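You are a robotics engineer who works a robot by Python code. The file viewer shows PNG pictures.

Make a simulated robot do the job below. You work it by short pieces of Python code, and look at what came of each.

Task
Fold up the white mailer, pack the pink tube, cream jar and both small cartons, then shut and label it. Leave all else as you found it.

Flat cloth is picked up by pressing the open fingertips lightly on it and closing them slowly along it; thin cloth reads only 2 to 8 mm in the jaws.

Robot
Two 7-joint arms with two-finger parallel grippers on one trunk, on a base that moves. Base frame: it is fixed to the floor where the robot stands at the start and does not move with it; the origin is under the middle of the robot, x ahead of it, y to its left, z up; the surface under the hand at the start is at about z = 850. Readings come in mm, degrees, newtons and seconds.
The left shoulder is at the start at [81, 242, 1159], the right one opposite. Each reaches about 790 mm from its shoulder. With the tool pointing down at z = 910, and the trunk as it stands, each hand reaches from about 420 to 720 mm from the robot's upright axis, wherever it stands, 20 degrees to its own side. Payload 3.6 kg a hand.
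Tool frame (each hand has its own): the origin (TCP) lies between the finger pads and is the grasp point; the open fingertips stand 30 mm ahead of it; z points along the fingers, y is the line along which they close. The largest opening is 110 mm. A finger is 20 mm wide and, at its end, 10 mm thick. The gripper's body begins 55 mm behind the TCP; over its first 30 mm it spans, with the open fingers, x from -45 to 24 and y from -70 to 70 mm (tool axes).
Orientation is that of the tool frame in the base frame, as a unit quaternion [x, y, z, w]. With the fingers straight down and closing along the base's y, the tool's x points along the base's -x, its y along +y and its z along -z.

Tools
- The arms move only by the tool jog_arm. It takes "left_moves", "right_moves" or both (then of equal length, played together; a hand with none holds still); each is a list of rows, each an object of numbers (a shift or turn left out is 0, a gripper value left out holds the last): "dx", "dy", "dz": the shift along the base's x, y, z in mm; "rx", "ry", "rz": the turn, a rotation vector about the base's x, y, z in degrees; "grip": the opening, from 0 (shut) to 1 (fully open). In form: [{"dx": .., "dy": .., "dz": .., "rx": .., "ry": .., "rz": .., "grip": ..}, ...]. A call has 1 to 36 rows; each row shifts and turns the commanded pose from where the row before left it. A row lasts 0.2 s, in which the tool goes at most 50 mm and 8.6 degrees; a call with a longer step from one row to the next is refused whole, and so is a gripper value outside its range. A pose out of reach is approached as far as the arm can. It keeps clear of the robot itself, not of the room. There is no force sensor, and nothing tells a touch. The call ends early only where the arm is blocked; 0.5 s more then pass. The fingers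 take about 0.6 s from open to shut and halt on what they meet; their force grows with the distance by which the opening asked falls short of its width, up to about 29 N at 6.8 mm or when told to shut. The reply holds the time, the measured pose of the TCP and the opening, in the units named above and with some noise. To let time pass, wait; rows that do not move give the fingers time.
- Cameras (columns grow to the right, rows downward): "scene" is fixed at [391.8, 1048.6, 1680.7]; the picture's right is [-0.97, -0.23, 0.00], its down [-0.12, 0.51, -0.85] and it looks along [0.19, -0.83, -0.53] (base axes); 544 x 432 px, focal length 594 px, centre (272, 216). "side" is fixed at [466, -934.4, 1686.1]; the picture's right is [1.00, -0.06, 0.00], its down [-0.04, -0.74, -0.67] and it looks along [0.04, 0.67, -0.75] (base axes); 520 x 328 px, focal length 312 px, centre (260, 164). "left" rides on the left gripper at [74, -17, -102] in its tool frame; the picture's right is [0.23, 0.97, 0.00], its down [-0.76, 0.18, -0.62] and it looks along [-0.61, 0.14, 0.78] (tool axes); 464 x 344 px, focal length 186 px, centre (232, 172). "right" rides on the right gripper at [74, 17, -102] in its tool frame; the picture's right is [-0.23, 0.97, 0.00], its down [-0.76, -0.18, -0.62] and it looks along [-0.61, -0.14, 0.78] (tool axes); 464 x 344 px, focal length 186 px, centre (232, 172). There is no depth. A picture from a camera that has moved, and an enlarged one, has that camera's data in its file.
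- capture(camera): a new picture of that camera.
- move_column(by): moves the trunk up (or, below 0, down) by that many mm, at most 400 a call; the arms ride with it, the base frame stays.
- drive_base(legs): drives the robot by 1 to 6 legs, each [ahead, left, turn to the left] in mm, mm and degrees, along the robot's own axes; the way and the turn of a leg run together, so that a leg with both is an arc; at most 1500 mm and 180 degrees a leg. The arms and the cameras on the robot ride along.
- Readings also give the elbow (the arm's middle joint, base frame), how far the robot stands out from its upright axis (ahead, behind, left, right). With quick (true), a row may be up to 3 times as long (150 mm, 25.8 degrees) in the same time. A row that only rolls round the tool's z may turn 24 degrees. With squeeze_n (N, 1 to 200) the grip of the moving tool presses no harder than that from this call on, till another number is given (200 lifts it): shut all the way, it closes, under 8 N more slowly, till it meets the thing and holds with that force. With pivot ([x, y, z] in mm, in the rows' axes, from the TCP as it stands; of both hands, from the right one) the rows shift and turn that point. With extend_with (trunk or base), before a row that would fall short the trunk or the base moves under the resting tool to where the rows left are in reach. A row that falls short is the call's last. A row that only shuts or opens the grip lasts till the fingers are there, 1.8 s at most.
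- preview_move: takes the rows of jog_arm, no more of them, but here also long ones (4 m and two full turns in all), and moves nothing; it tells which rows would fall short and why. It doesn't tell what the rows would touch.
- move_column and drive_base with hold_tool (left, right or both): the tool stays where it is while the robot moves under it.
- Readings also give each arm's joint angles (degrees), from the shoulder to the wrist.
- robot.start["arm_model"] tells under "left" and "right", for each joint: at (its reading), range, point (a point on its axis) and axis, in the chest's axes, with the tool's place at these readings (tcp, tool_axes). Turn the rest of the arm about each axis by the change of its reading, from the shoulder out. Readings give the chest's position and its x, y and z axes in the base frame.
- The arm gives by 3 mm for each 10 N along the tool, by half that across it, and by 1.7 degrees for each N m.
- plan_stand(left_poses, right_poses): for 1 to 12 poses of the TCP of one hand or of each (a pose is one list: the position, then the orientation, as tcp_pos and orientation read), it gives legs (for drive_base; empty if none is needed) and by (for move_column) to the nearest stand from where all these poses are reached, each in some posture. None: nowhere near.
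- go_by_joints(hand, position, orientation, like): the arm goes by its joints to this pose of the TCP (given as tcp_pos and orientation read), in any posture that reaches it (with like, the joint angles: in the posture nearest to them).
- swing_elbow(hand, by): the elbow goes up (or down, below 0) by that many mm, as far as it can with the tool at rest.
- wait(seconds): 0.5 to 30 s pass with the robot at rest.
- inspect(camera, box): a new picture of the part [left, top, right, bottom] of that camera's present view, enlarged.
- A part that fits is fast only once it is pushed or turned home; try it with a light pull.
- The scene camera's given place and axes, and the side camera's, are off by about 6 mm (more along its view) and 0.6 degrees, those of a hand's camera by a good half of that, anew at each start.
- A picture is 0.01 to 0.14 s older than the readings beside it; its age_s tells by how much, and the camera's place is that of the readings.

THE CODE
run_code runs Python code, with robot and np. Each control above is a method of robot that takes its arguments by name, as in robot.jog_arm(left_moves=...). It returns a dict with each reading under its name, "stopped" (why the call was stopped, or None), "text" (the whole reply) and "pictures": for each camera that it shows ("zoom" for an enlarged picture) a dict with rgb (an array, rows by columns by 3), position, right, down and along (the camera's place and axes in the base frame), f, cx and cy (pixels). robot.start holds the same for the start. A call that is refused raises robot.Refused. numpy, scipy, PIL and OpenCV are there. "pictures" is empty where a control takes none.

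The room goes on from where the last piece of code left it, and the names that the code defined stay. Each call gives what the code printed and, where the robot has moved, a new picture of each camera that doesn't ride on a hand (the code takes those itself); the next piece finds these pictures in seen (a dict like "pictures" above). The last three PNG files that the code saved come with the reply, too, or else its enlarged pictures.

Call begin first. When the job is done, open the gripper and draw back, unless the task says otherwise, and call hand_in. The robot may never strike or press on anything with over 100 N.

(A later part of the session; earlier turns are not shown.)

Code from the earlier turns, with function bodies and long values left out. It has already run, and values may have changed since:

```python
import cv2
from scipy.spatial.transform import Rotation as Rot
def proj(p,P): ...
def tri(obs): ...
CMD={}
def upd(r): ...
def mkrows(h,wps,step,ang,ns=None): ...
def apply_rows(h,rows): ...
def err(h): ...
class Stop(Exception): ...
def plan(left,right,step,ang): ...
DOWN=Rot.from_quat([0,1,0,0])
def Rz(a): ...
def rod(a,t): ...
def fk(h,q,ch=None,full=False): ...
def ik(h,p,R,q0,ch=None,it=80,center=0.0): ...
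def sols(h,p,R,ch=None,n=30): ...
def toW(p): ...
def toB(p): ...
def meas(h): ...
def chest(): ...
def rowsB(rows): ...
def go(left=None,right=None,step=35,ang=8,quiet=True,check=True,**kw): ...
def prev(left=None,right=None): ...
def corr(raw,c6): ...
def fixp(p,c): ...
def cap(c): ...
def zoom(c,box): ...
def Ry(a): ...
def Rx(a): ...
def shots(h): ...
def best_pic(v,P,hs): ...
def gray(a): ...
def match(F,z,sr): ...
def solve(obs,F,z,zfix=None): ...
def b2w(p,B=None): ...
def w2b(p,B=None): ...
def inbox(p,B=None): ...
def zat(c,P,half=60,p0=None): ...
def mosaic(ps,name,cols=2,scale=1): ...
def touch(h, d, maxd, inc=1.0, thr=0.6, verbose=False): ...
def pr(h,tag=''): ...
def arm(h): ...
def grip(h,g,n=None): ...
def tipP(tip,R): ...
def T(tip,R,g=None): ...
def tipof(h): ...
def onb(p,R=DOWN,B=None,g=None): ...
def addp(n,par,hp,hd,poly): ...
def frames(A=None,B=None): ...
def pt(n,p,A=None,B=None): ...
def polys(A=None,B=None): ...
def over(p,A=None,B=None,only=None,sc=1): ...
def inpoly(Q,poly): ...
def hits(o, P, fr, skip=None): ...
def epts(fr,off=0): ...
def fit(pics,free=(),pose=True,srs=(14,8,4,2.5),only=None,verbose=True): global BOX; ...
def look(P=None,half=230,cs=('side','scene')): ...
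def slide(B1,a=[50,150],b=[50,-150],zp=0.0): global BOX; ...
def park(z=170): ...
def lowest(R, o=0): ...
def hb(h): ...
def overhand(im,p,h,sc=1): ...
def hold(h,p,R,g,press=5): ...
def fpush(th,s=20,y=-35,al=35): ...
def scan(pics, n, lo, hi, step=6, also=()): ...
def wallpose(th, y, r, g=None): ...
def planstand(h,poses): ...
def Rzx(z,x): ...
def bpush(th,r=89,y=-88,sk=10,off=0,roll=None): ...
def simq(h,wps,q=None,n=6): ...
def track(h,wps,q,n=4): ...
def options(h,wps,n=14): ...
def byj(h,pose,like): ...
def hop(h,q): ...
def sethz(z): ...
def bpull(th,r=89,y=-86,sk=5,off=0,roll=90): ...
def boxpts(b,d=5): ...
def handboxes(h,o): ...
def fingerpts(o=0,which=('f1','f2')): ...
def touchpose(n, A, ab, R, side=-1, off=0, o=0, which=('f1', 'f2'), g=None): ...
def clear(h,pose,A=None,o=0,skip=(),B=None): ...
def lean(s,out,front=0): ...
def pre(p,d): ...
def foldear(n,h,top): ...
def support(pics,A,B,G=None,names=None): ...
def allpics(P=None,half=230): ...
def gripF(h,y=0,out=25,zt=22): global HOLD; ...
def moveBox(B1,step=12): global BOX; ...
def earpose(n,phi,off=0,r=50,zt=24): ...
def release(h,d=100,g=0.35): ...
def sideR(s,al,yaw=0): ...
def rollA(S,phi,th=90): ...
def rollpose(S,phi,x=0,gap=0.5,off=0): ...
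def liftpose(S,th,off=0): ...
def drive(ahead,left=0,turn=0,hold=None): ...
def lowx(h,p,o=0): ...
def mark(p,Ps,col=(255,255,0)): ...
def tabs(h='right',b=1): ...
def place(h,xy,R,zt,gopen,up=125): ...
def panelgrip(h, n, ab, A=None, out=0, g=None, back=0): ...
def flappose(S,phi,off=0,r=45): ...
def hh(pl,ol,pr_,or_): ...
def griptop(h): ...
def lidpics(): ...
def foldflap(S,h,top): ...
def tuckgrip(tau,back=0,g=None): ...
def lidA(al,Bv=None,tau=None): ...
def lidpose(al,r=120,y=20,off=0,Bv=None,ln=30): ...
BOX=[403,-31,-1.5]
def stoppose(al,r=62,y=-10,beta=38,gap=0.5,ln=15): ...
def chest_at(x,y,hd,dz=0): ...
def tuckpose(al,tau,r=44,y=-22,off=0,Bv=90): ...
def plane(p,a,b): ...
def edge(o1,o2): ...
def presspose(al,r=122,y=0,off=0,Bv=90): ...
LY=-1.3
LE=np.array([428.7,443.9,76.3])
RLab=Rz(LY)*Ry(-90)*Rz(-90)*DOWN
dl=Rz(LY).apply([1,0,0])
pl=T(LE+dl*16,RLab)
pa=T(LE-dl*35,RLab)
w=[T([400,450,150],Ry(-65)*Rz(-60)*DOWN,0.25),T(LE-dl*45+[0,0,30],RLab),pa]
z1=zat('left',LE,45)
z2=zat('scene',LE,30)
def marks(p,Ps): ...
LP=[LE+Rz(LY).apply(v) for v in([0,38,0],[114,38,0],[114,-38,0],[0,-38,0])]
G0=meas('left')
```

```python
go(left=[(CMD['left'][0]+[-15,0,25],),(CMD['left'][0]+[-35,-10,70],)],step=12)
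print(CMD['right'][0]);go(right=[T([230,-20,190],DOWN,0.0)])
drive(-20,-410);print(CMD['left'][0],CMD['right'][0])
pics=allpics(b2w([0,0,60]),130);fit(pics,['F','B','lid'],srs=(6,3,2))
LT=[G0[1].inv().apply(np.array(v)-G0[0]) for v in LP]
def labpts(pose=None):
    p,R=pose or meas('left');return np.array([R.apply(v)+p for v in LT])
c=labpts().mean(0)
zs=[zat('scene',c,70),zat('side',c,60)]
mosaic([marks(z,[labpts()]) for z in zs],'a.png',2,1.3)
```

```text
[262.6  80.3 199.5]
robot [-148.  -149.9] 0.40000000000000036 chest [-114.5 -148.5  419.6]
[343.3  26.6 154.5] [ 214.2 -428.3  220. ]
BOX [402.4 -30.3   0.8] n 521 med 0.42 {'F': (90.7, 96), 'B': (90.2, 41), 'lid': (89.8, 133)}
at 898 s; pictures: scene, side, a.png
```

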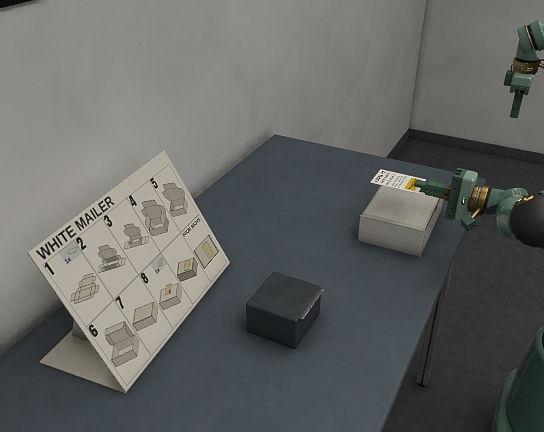

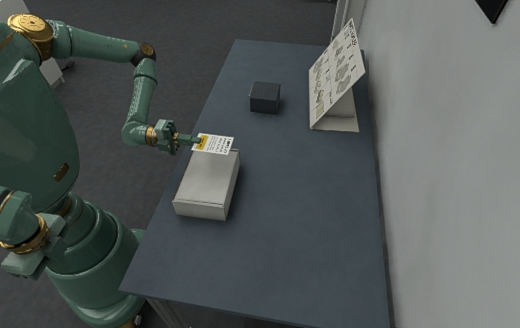

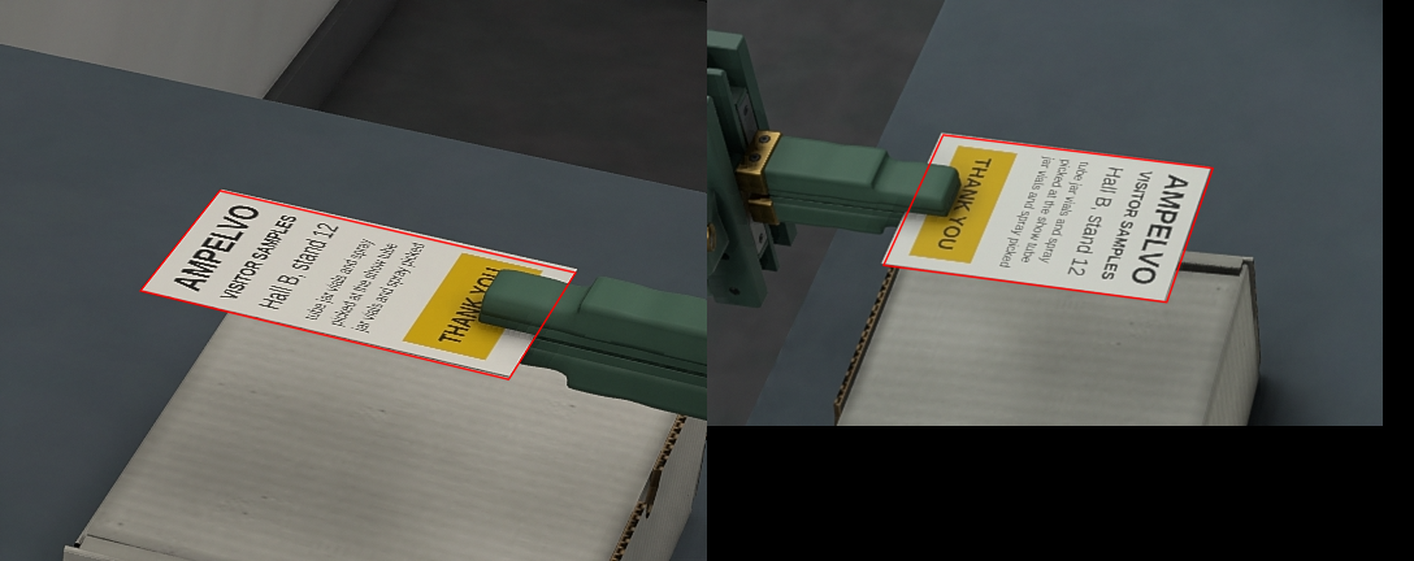

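```python
drive(30)
TGT=np.array([[-56.6,18,76],[57.4,18,76],[57.4,-58,76],[-56.6,-58,76]])
def labpose(gam,dz=0):
    P=np.array([Ry(gam).apply(v-[57.4,0,76])+[57.4,0,76+dz] for v in TGT]);P=b2w(P);Lt=np.array(LT)
    R,_=Rot.align_vectors(P-P.mean(0),Lt-Lt.mean(0));return (P.mean(0)-R.apply(Lt.mean(0)),R,None)
pz=labpose(7.5);print(w2b(labpts(pz[:2])),clear('left',pz,None,0))
RPin=lean(-1,25,8)
def pinpose(X,Y,z):
    Rw=Rz(BOX[2])*RPin;Q=Rw.apply(fingerpts(0));return (b2w([X,Y,z])-Q[Q[:,2].argmin()],Rw,None)
print(prev(right=[pinpose(50,-20,130),pinpose(50,-20,76)]),hh(pz,0,pinpose(50,-20,76),0))
go(left=[labpose(7.5,45),labpose(7.5,6),(None,)],step=12);pr('left');arm('left')
go(right=[T([330,-250,150],lean(-1,15)),pinpose(50,-60,125)]);arm('right')
c=b2w([0,-20,80]);zs=[zat('scene',c,80),zat('side',c,70)]
mosaic([marks(z,[labpts(),b2w(TGT)]) for z in zs],'a.png',2,1.3)
```

```text
robot [-118.4 -146.6] 0.5 chest [ -86.1 -147.1  421.4]
[[-55.6  18.   90.9]
 [ 57.4  18.   76. ]
 [ 57.4 -58.   76. ]
 [-55.6 -58.   90.9]] {'f1': (14, 'lid'), 'f2': (3, 'lid'), 'body': (49, 'F'), 'cam': (87, 'F'), 'zmin': 43}
every row is in reach 60
 cmd [334.2 -51.4  99.4] meas [336.2 -51.8  97.8] err [ 2.  -0.4 -1.6] [-0.  -0.  -0.1] open 0.0 chest [ -84.3 -146.1  420.6]
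left q [  51.2   28.3 -102.3  109.6   -5.2 -110.2   50. ] elbow [135.4 218.1 213.5]
right q [ 69.6   1.7 -59.9  58.9  91.6 -90.4 -18.8] elbow [ 226.2 -371.2  299.5]
at 906 s; pictures: scene, side, a.png
```

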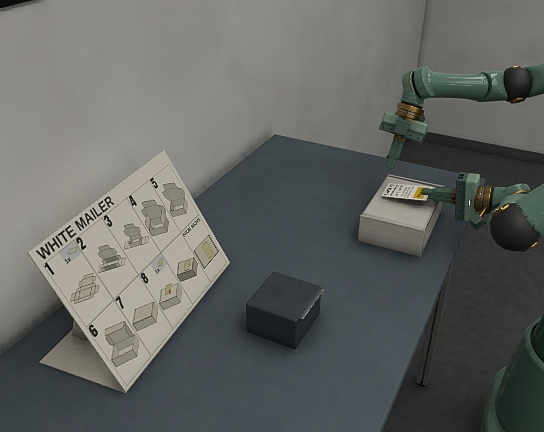

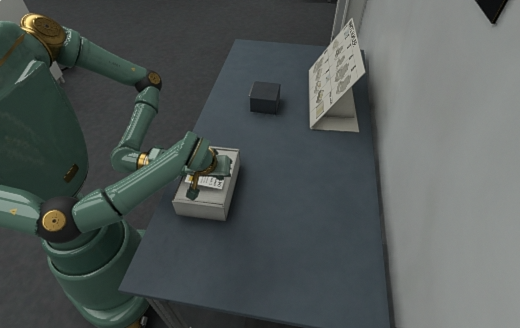

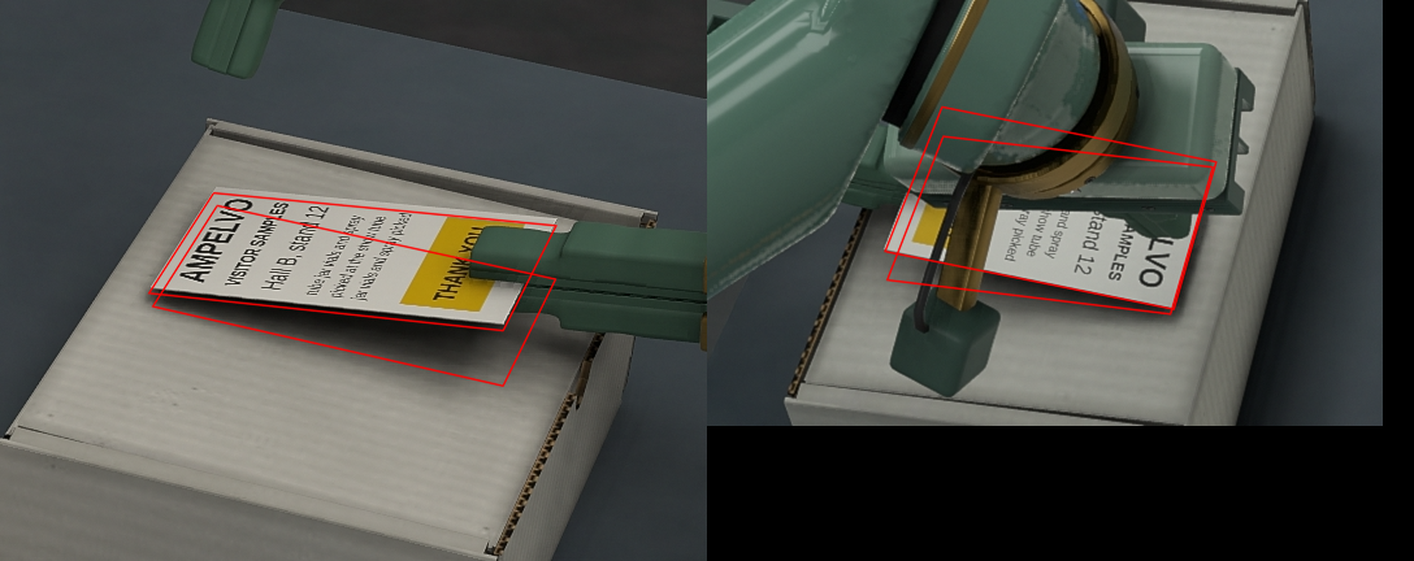

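```python
print(BOX, TGT, LT)
pr('left'); pr('right')
print(err('left'), err('right'))
```

```text
[402.3528135205535, -30.299127283612293, 0.8336081805213054] [[-56.6  18.   76. ]
 [ 57.4  18.   76. ]
 [ 57.4 -58.   76. ]
 [-56.6 -58.   76. ]] [array([38.1, -0.7, 13.1]), array([ 37.9,  -0.1, 127.1]), array([-38.1,  -0.2, 127. ]), array([-37.9,  -0.8,  13. ])]
 cmd [334.2 -51.4  99.4] meas [336.1 -51.8  97.7] err [ 1.9 -0.4 -1.7] [ 0.1  0.1 -0. ] open 0.0 chest [ -84.4 -146.1  420.5]
 cmd [458.8 -93.1 157.5] meas [459.4 -92.2 156.1] err [ 0.6  0.9 -1.4] [ 0.  -0.   0.2] open 0.0 chest [ -84.4 -146.1  420.5]
(array([ 1.9, -0.4, -1.7]), array([ 0.1,  0.1, -0. ])) (array([ 0.6,  0.9, -1.4]), array([ 0. , -0. ,  0.2]))
at 906 s; pictures: none, as the robot has not moved
```

```python
ps=allpics(b2w([0,-20,76]),half=170)
mosaic([marks(p,[b2w(TGT)]) for p in ps],'a.png',2,1)
print(w2b(labpts()))
print(RPin.as_matrix())
print([p['rgb'].shape for p in ps])
```

```text
[[-53.7  17.5  95.2]
 [ 59.3  17.5  80.2]
 [ 59.2 -58.5  80.1]
 [-53.8 -58.5  95.2]]
[[ 0.1 -1.   0.1]
 [-0.9  0.   0.4]
 [-0.4 -0.1 -0.9]]
[(328, 520, 3), (432, 544, 3), (344, 464, 3), (344, 464, 3)]
at 906 s; pictures: a.png
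```

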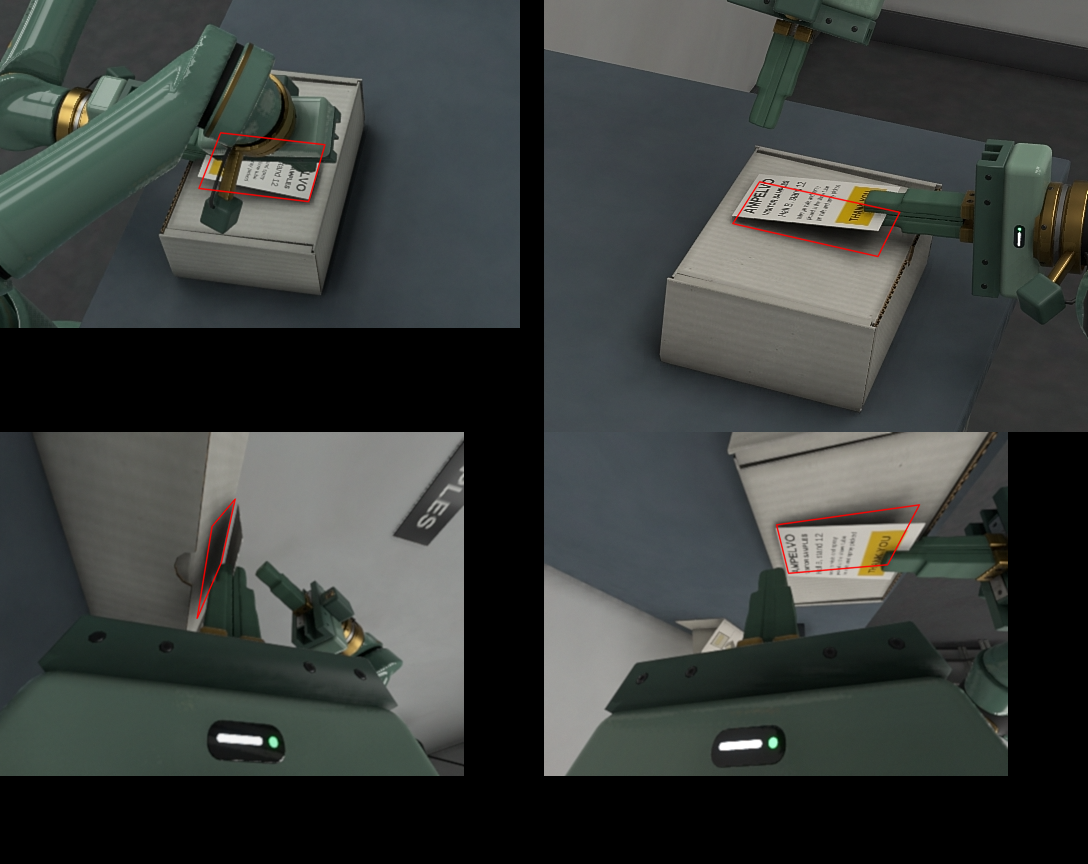

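```python
def labp(gam,dz,dx=-1.5):
    p,R,_=labpose(gam,dz);return (p+np.array([dx,0,0]),R,None)
go(left=[labp(7.5,4)],step=3)
print(w2b(labpts()))
go(left=[labp(7.5,0.5)],step=1.5)
print(w2b(labpts()))
pr('left')
ps=[zat('scene',b2w([0,-20,80]),80),cap('left'),cap('right')]
mosaic([marks(ps[0],[b2w(TGT)]),ps[0],ps[1],ps[2]],'a.png',2,1)
```

```text
[[-55.7  17.6  94.6]
 [ 57.3  17.4  79.5]
 [ 57.2 -58.6  79.7]
 [-55.8 -58.4  94.8]]
[[-55.3  17.2  89.8]
 [ 57.7  17.   74.7]
 [ 57.6 -59.   74.9]
 [-55.4 -58.8  90. ]]
 cmd [332.7 -51.4  93.9] meas [334.5 -52.2  92.4] err [ 1.8 -0.8 -1.5] [-0.1  0.1 -0.1] open 0.0 chest [ -84.2 -145.8  420.5]
at 908 s; pictures: scene, side, a.png
```

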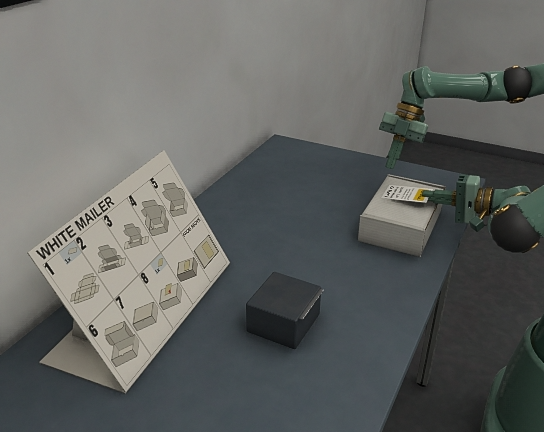

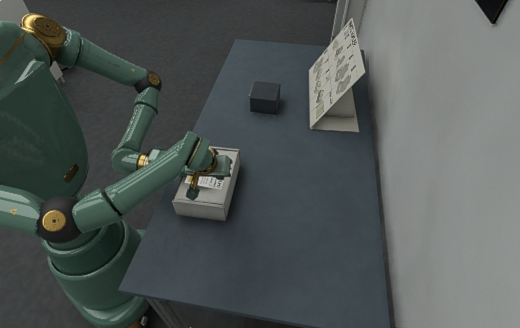

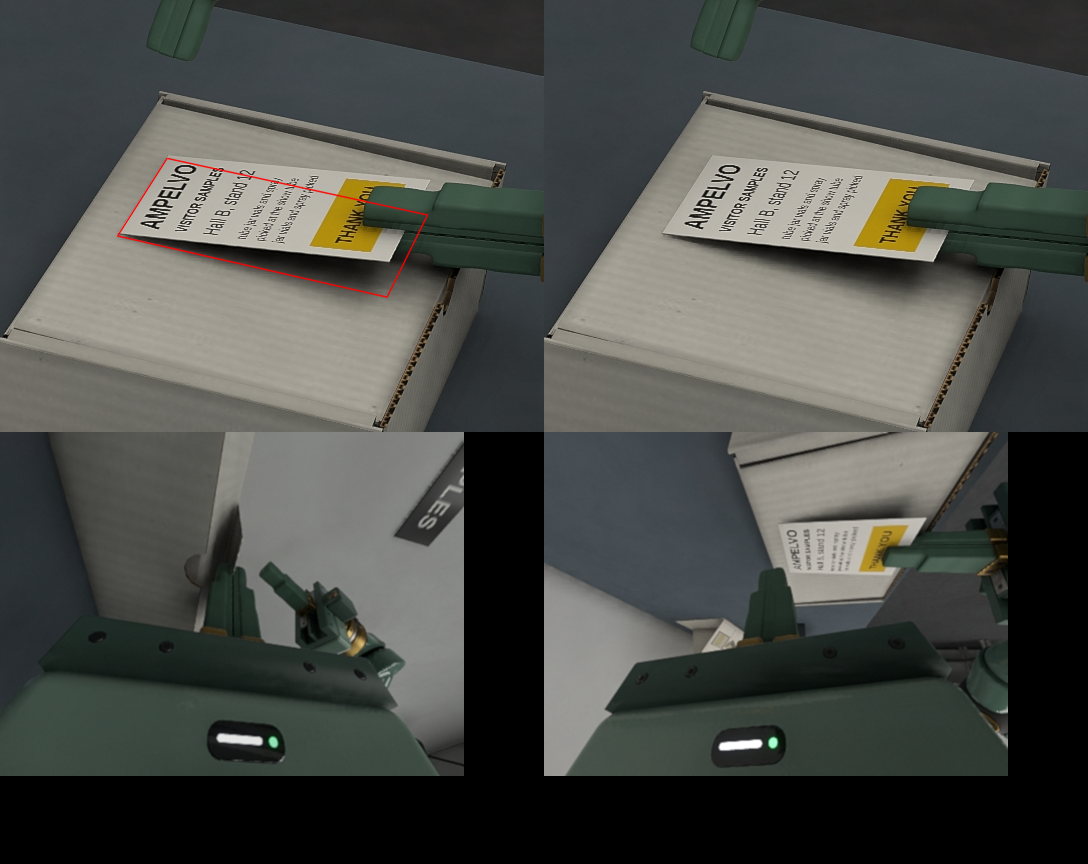

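```python
go(right=[pinpose(50,-20,100)],step=15)
go(right=[pinpose(50,-20,84)],step=5)
pr('right')
def lowest(h):
    p,R=meas(h);Q=R.apply(fingerpts(0))+p;return w2b(Q[Q[:,2].argmin()])
print(lowest('right'))
ps=[zat('scene',b2w([20,-20,80]),70),cap('right')]
mosaic(ps,'a.png',2,1)
```

```text
cmd [458.2 -53.1 116.5] meas [459.6 -53.5 115.4] err [ 1.4 -0.4 -1.1] [-0.   0.1 -0.1] open 0.0 chest [ -84.2 -145.8  420.5]
[ 51.3 -20.4  82.9]
at 910 s; pictures: scene, side, a.png
```

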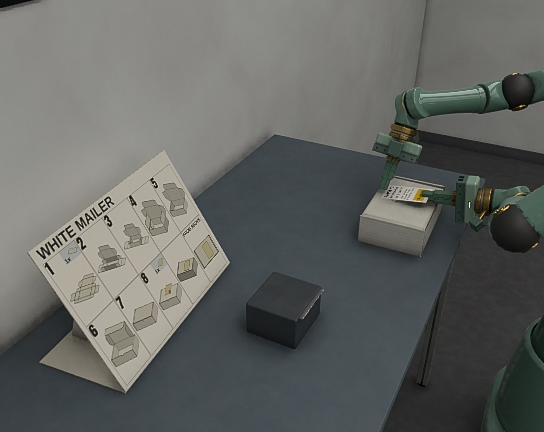

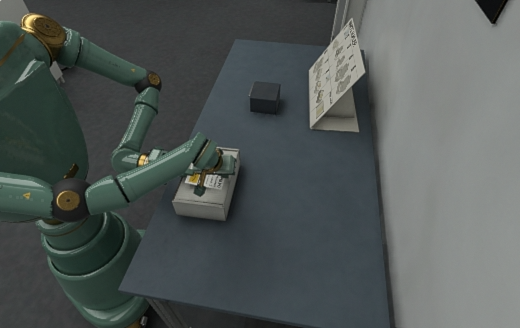

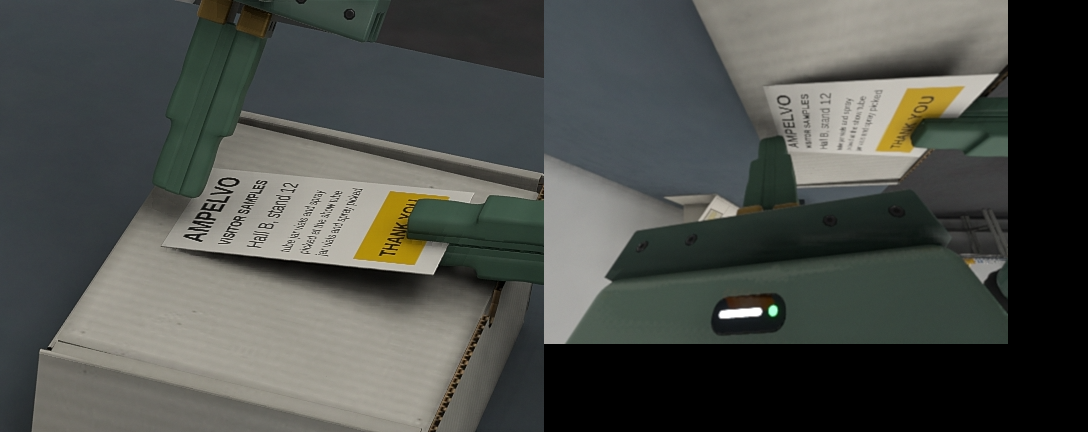

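```python
go(right=[pinpose(46,-20,82)],step=3)
for z in [79,77,75.5]:
    go(right=[pinpose(46,-20,z)],step=1.5)
    print(z,lowest('right'),err('right')[0],err('left')[0])
ps=[zat('scene',b2w([0,-20,80]),75),cap('right')]
mosaic([marks(ps[0],[b2w(TGT)]),ps[0],ps[1]],'a.png',2,1)
```

```text
79 [ 47.2 -18.8  77.3] [ 1.2  1.2 -1.7] [ 2.3 -0.3 -0.3]
77 [ 46.4 -19.6  76.2] [ 0.4  0.4 -0.8] [ 2.3 -0.3 -0.3]
75.5 [ 46.5 -19.3  75. ] [ 0.6  0.6 -0.5] [ 2.2 -0.3 -0.4]
at 913 s; pictures: scene, side, a.png
```

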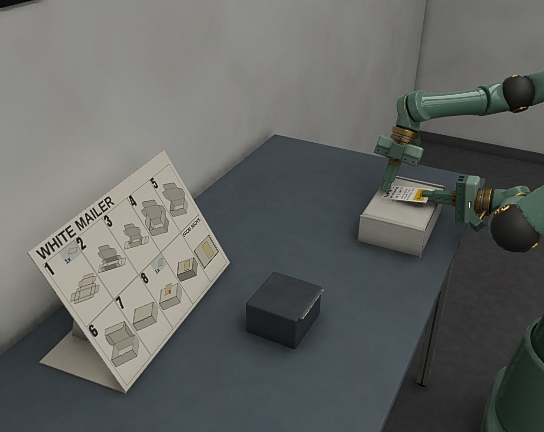

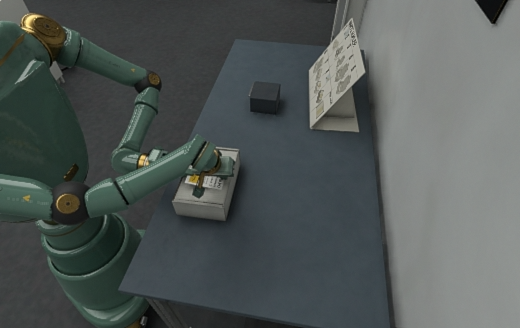

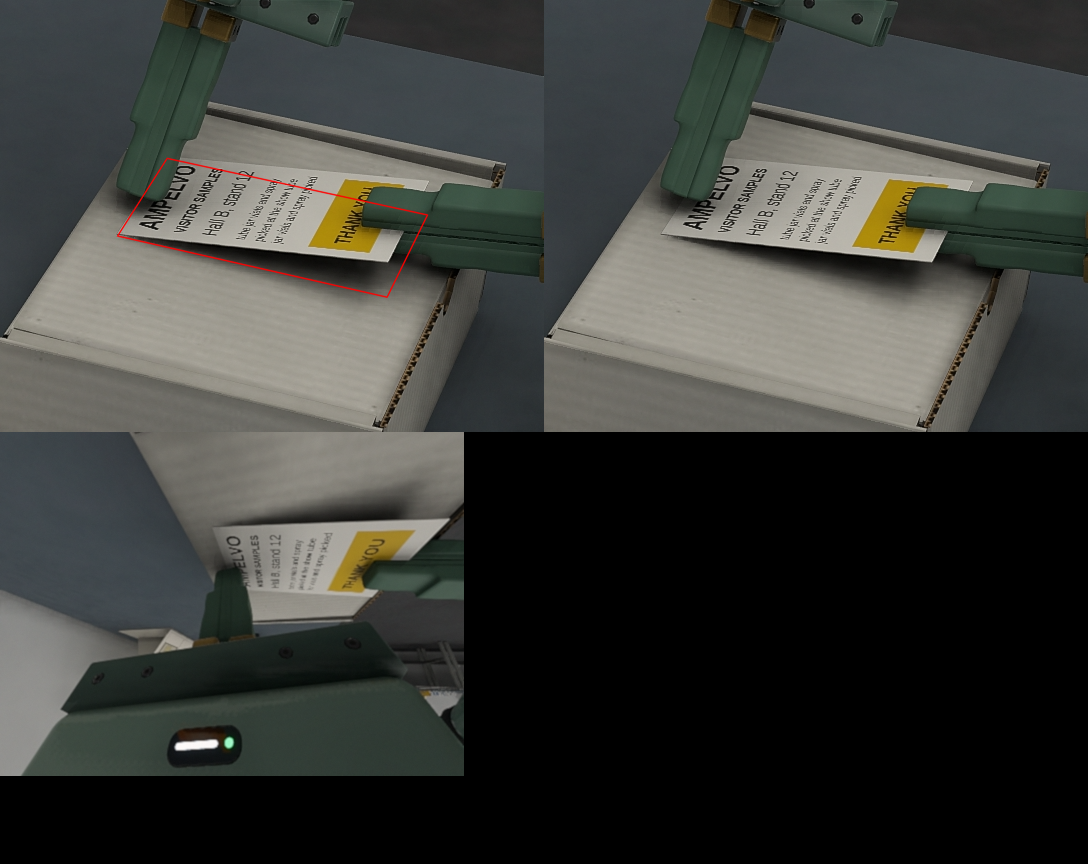

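```python
go(right=[pinpose(46,-20,74.5)],step=1.5)
print(lowest('right'),err('right')[0])
p,R=CMD['left'][:2]
print(R.apply([0,0,1]))
go(left=[(p+[0,0,1],R,0.04)],step=2)
upd(robot.wait(seconds=0.6))
pr('left')
ps=[zat('scene',b2w([0,-20,80]),75)]
p,R=CMD['left'][:2]
go(left=[(p+[-10,0,0],R,None)],step=3)
ps+=[zat('scene',b2w([0,-20,80]),75)]
mosaic([marks(q,[b2w(TGT)]) for q in ps]+[cap('left'),cap('right')],'a.png',2,1)
pr('left')
```

```text
[ 46.5 -19.3  74.7] [0.6 0.6 0.2]
[ 1.   0.  -0.1]
 cmd [332.7 -51.4  94.9] meas [335.3 -52.4  94.4] err [ 2.6 -1.  -0.5] [ 0.1  0.1 -0. ] open 4.2 chest [ -84.8 -145.9  420.5]
 cmd [322.7 -51.4  94.9] meas [324.7 -51.9  93.3] err [ 2.  -0.5 -1.6] [ 0.1  0.1 -0. ] open 4.2 chest [ -84.6 -145.9  420.5]
at 916 s; pictures: scene, side, a.png
```

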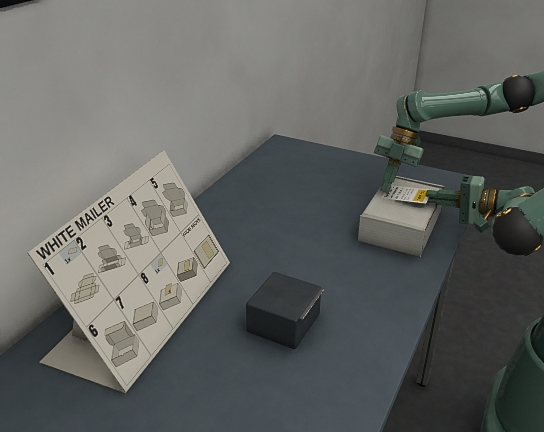

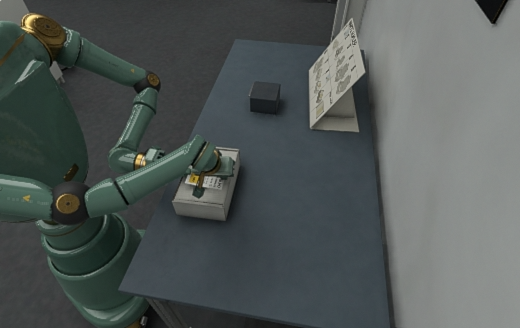

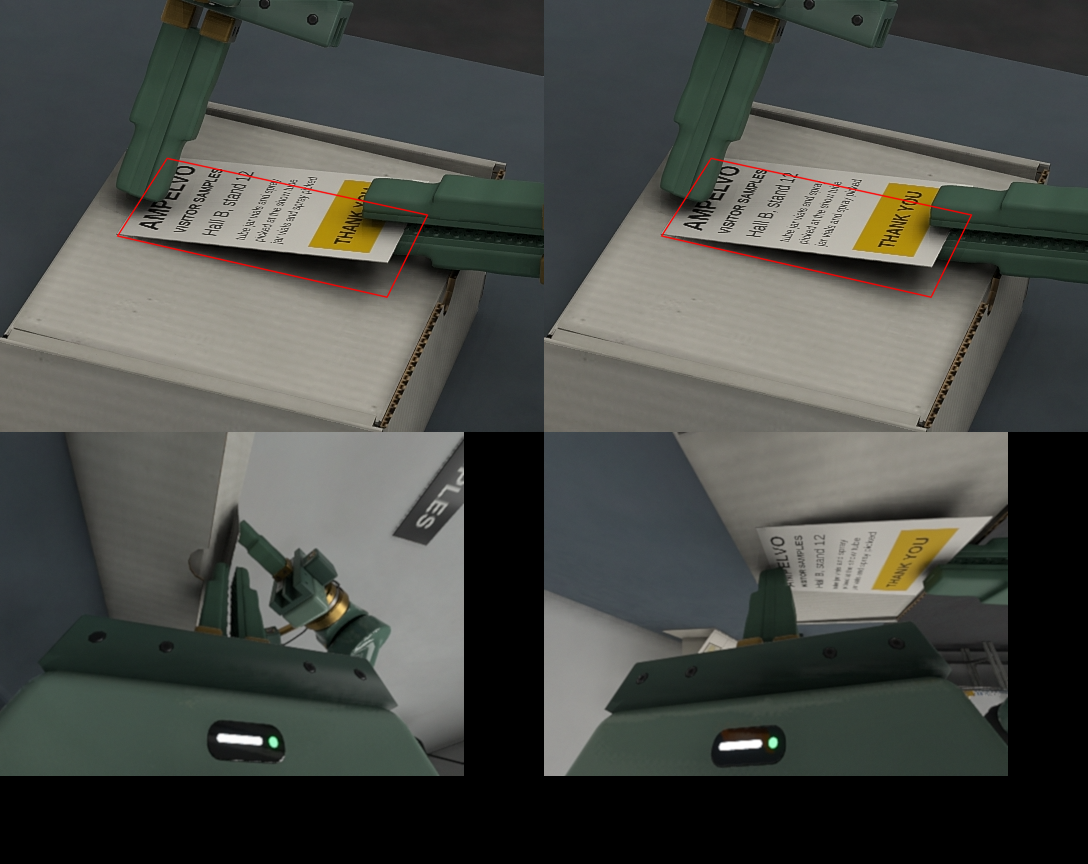

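```python
p,R=CMD['left'][:2]
go(left=[(p+[-16,0,0.5],R,None)],step=2.5)
ps=[zat('scene',b2w([0,-20,80]),75)]
p,R=CMD['left'][:2]
go(left=[(p+[-15,0,6],R,None)],step=5)
ps+=[zat('scene',b2w([0,-20,80]),75)]
mosaic([marks(q,[b2w(TGT)]) for q in ps]+[cap('left'),cap('right')],'a.png',2,1)
pr('left');pr('right')
```

```text
cmd [291.7 -51.4 101.4] meas [294.5 -51.6 100.7] err [ 2.8 -0.2 -0.7] [ 0.1  0.1 -0. ] open 4.1 chest [ -84.6 -145.9  420.6]
 cmd [454.2 -53.2 107. ] meas [455.1 -53.1 106.6] err [ 0.9  0.1 -0.4] [-0.1  0.1  0.2] open 0.0 chest [ -84.6 -145.9  420.6]
at 919 s; pictures: scene, side, a.png
```

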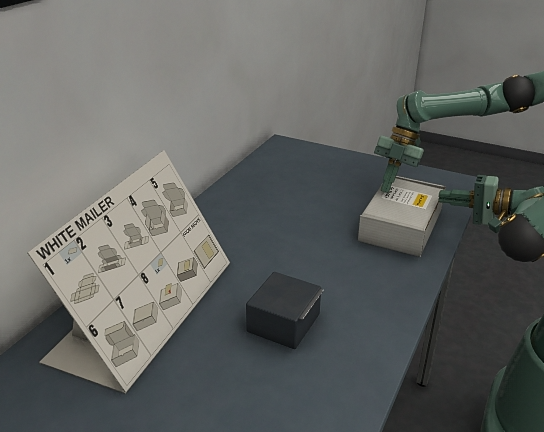

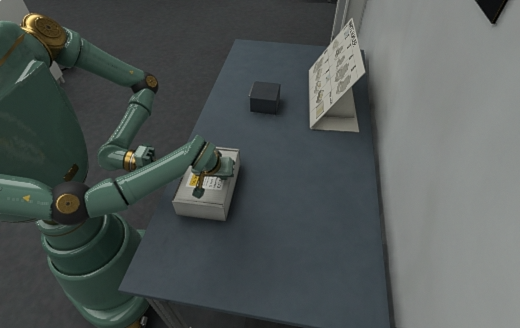

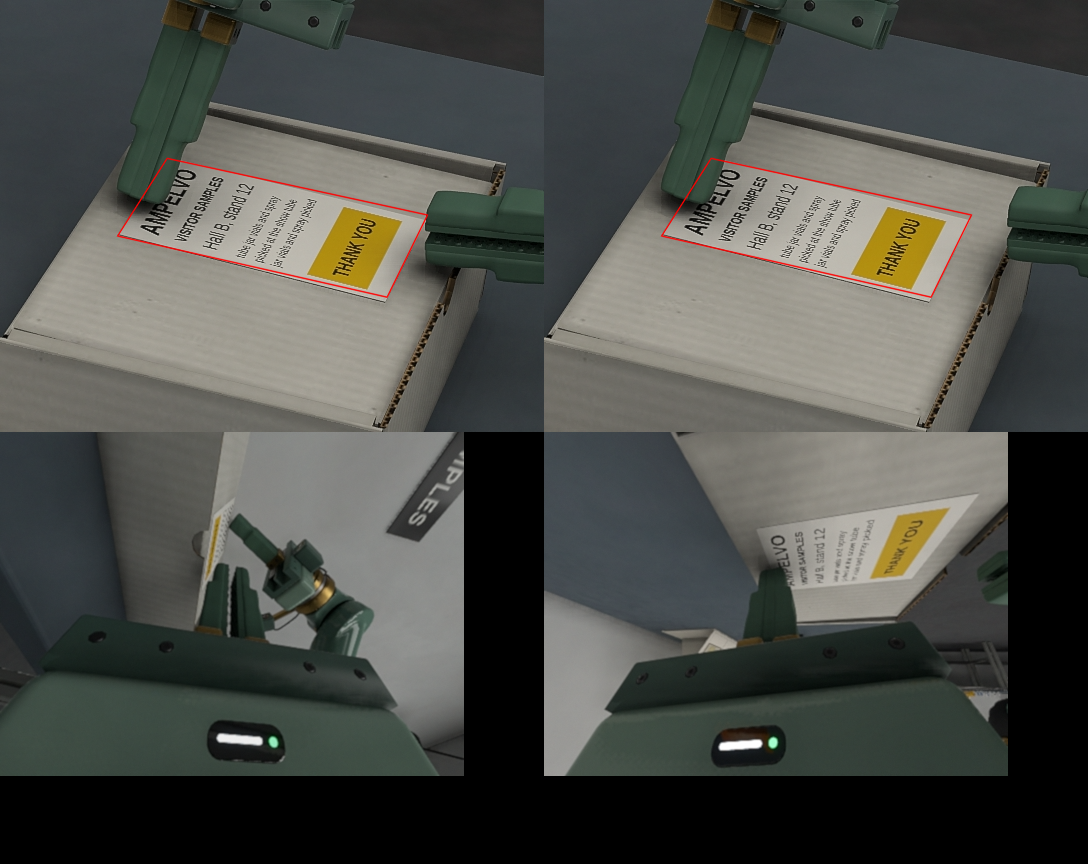

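```python
p,R=CMD['left'][:2]
go(left=[(p+[-15,10,25],R,None),(p+[-15,170,60],R,None)],step=25)
pr('left')
def dab(X,Y,zs=(74,72.5),hold=0.6,up=83):
    go(right=[pinpose(X,Y,up)],step=10)
    e0=err('right')[0]
    out=[]
    go(right=[pinpose(X,Y,77)],step=3)
    for z in zs:
        go(right=[pinpose(X,Y,z)],step=1.5)
        out.append((z,round(lowest('right')[2],1),round(err('right')[0][2]-e0[2],1)))
    upd(robot.wait(seconds=hold))
    q=zat('scene',b2w([0,-20,70]),110)
    go(right=[pinpose(X,Y,up)],step=4)
    print((X,Y),out)
    return q
go(right=[pinpose(46,-20,72.5)],step=1.5);upd(robot.wait(seconds=0.8));print(lowest('right'),err('right')[0])
go(right=[pinpose(46,-20,83)],step=4)
qs=[dab(22,-20),dab(0,-20)]
qs.append(zat('scene',b2w([0,-20,70]),110))
mosaic(qs+[cap('right')],'a.png',2,1)
```

```text
cmd [276.7 118.6 161.4] meas [278.  119.7 161.9] err [1.3 1.1 0.5] [-0.1  0.  -0.1] open 4.1 chest [ -84.7 -145.8  420.9]
[ 46.9 -19.9  73.9] [0.9 0.2 1.4]
(22, -20) [(74, np.float64(74.0), np.float64(1.2)), (72.5, np.float64(73.8), np.float64(2.5))]
(0, -20) [(74, np.float64(75.1), np.float64(2.1)), (72.5, np.float64(74.8), np.float64(3.3))]
at 932 s; pictures: scene, side, a.png
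```

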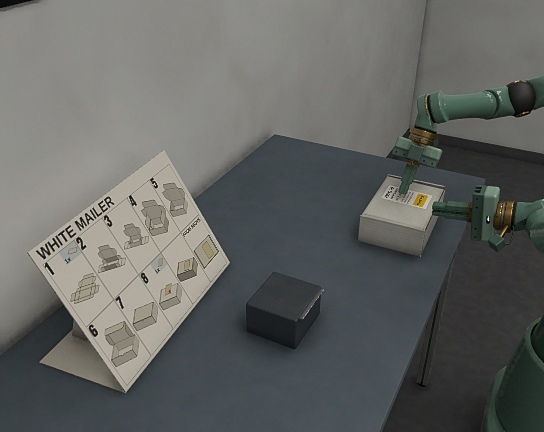

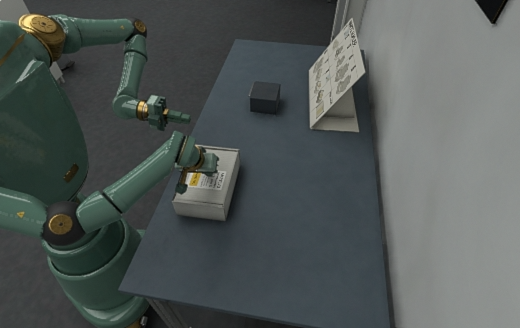

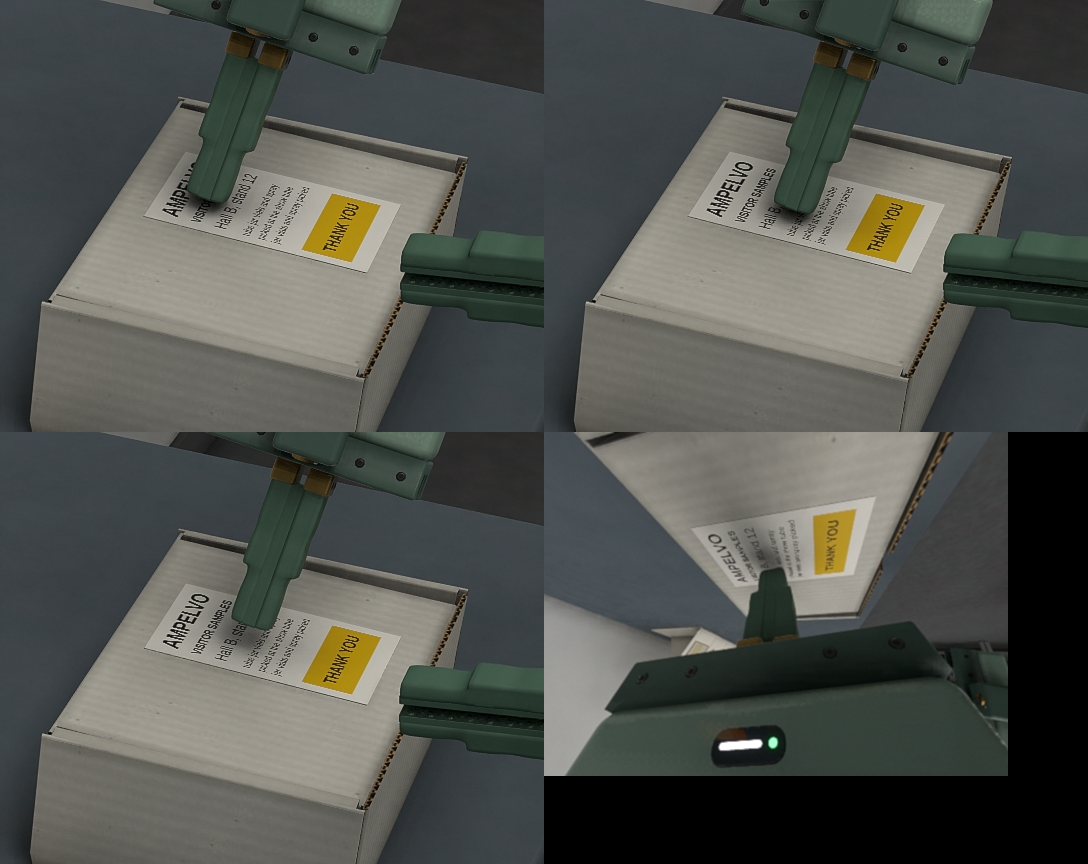

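```python
p,R=CMD['left'][:2]
go(left=[(p+[-10,90,0],R,None)],step=25)
qs=[dab(-24,-20),dab(-48,-20),dab(-48,8),dab(-48,-48)]
mosaic(qs,'a.png',2,1)
```

```text
(-24, -20) [(74, np.float64(72.6), np.float64(0.4)), (72.5, np.float64(72.2), np.float64(1.5))]
(-48, -20) [(74, np.float64(72.4), np.float64(-0.3)), (72.5, np.float64(71.5), np.float64(0.3))]
(-48, 8) [(74, np.float64(73.0), np.float64(0.7)), (72.5, np.float64(71.5), np.float64(0.7))]
(-48, -48) [(74, np.float64(73.4), np.float64(0.7)), (72.5, np.float64(71.4), np.float64(0.2))]
at 952 s; pictures: scene, side, a.png
```

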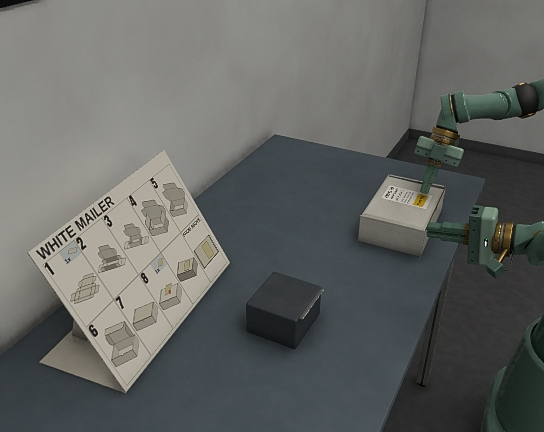

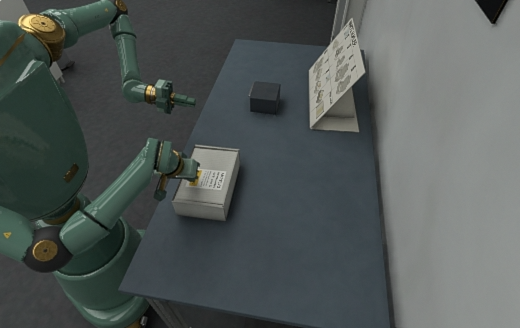

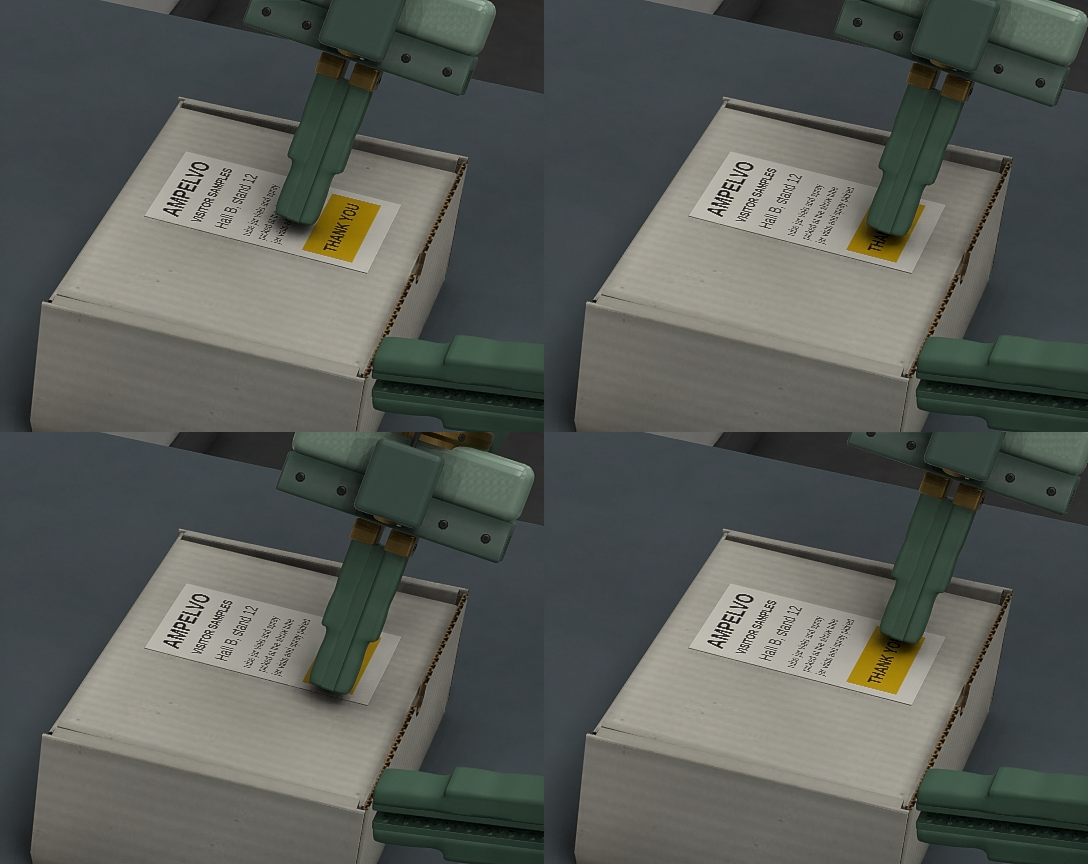

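```python
def dab2(X,Y,z0=73,zmin=67.5,want=2.4,hold=0.6,up=82):
    go(right=[pinpose(X,Y,up)],step=14)
    e0=err('right')[0]
    out=[];z=z0
    while True:
        go(right=[pinpose(X,Y,z)],step=3 if z==z0 else 1.5)
        e=err('right')[0][2]-e0[2]
        out.append((z,round(float(lowest('right')[2]),1),round(float(e),1)))
        if e>=want or z-1.3<zmin: break
        z=round(z-1.3,1)
    upd(robot.wait(seconds=hold))
    q=zat('scene',b2w([0,-20,70]),110)
    go(right=[pinpose(X,Y,up)],step=5)
    print((X,Y),out)
    return q
qs=[dab2(-47,-20,z0=71.5),dab2(-26,-20,z0=71.5)]
mosaic(qs,'a.png',2,1)
```

```text
(-47, -20) [(71.5, 72.9, 2.0), (70.2, 72.7, 3.1)]
(-26, -20) [(71.5, 72.4, 3.2)]
at 959 s; pictures: scene, side, a.png
```

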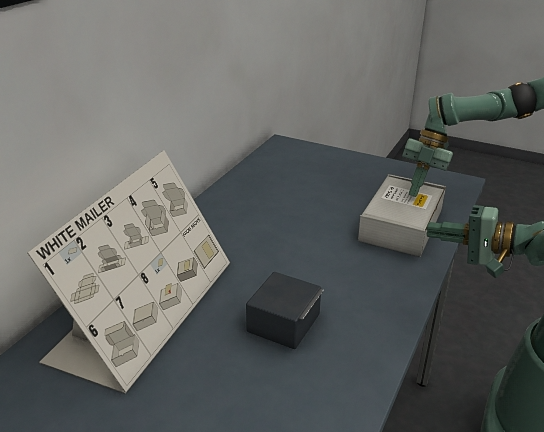

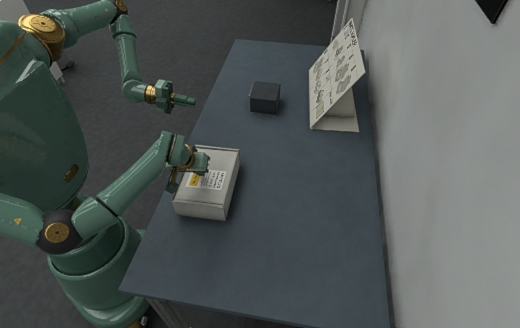

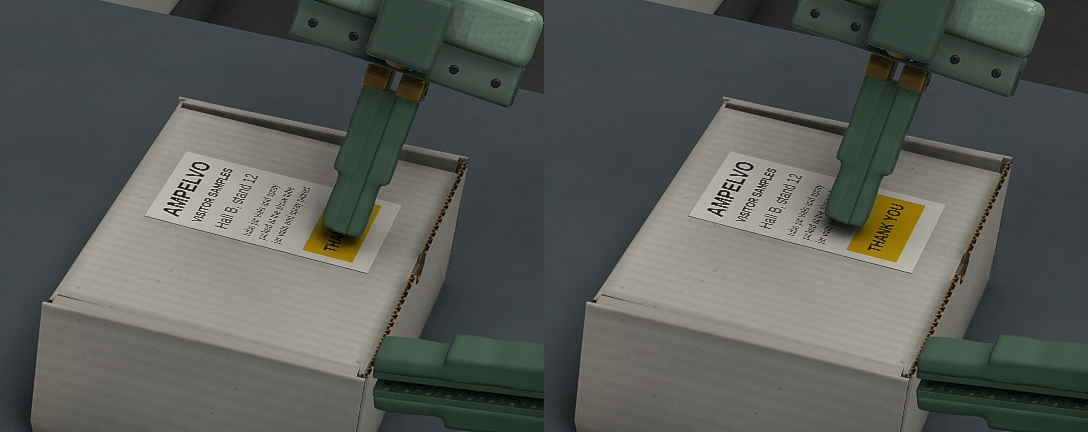

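```python
qs=[dab2(-50,-49,z0=71,zmin=69),dab2(-50,9,z0=71,zmin=69),dab2(-2,9,z0=72.5,zmin=70),dab2(45,9,z0=73,zmin=70.3),dab2(45,-49,z0=73,zmin=70.3),dab2(-2,-49,z0=72.5,zmin=70)]
mosaic(qs,'a.png',3,1)
```

```text
(-50, -49) [(71, 70.7, 0.8), (69.7, 70.4, 1.8)]
(-50, 9) [(71, 73.0, 3.8)]
(-2, 9) [(72.5, 72.8, 0.5), (71.2, 72.6, 1.6)]
(45, 9) [(73, 74.5, 1.9), (71.7, 74.3, 3.0)]
(45, -49) [(73, 75.0, 2.4), (71.7, 74.8, 3.5)]
(-2, -49) [(72.5, 73.3, 2.0), (71.2, 73.2, 3.2)]
at 985 s; pictures: scene, side, a.png
```

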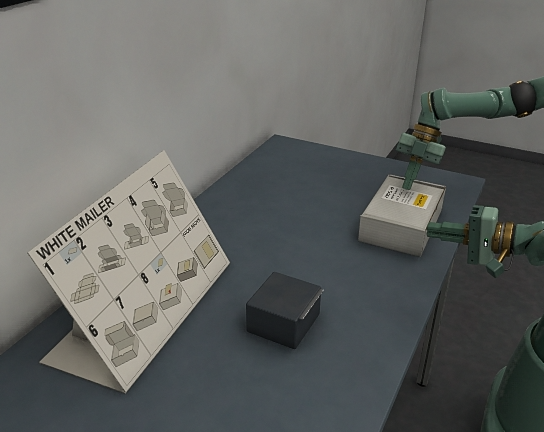

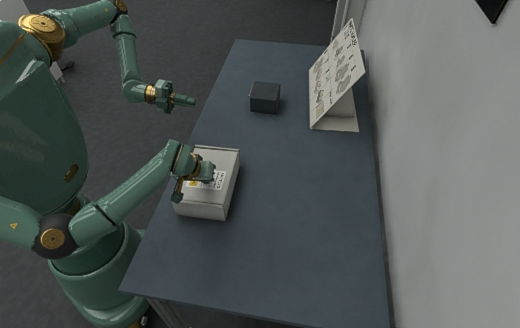

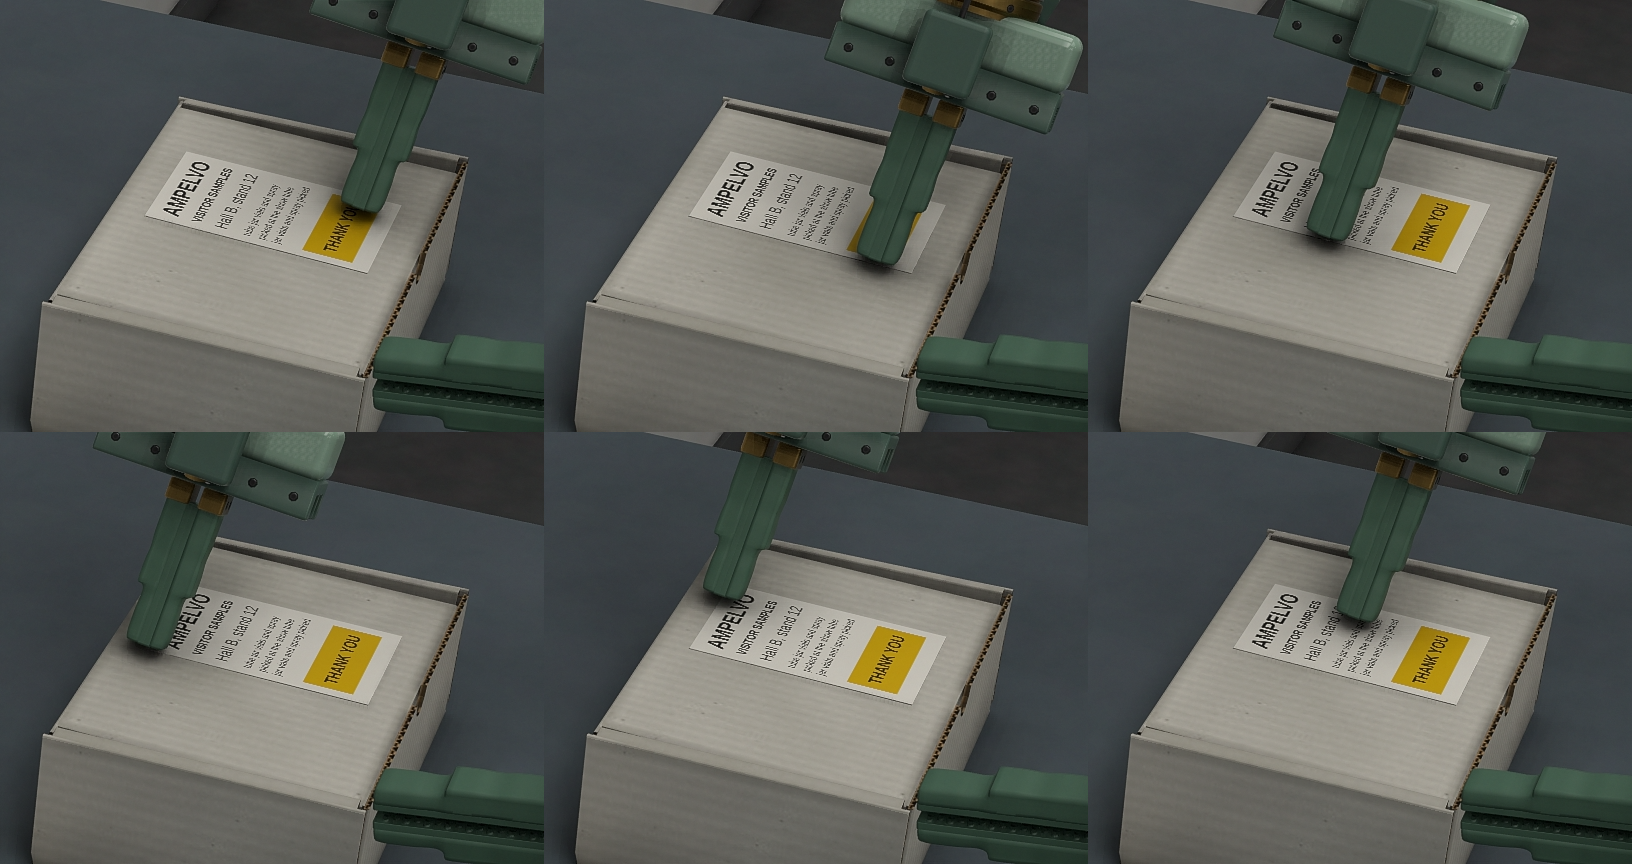

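```python
go(right=[pinpose(0,-50,130),pinpose(10,-100,190)],step=25)
upd(robot.wait(seconds=3))
ps=allpics(b2w([0,0,60]),half=150)
mosaic(ps,'a.png',2,1)
try:
    print(fit(ps,['F','B','lid'],srs=(6,3,2)))
except Exception as e: print('fit',e)
print(BOX)
zb=zoom('scene',[150,200,240,290]);zc=zoom('scene',[20,140,250,400])
mosaic([zb,zc],'b.png',2,1.5)
```

```text
BOX [401.4 -30.7   0.9] n 656 med 0.6 {'F': (90.6, 74), 'B': (90.4, 58), 'lid': (88.8, 149)}
None
[401.40740837887165, -30.65731892637577, 0.8944765712213021]
at 989 s; pictures: scene, side, a.png, b.png
```

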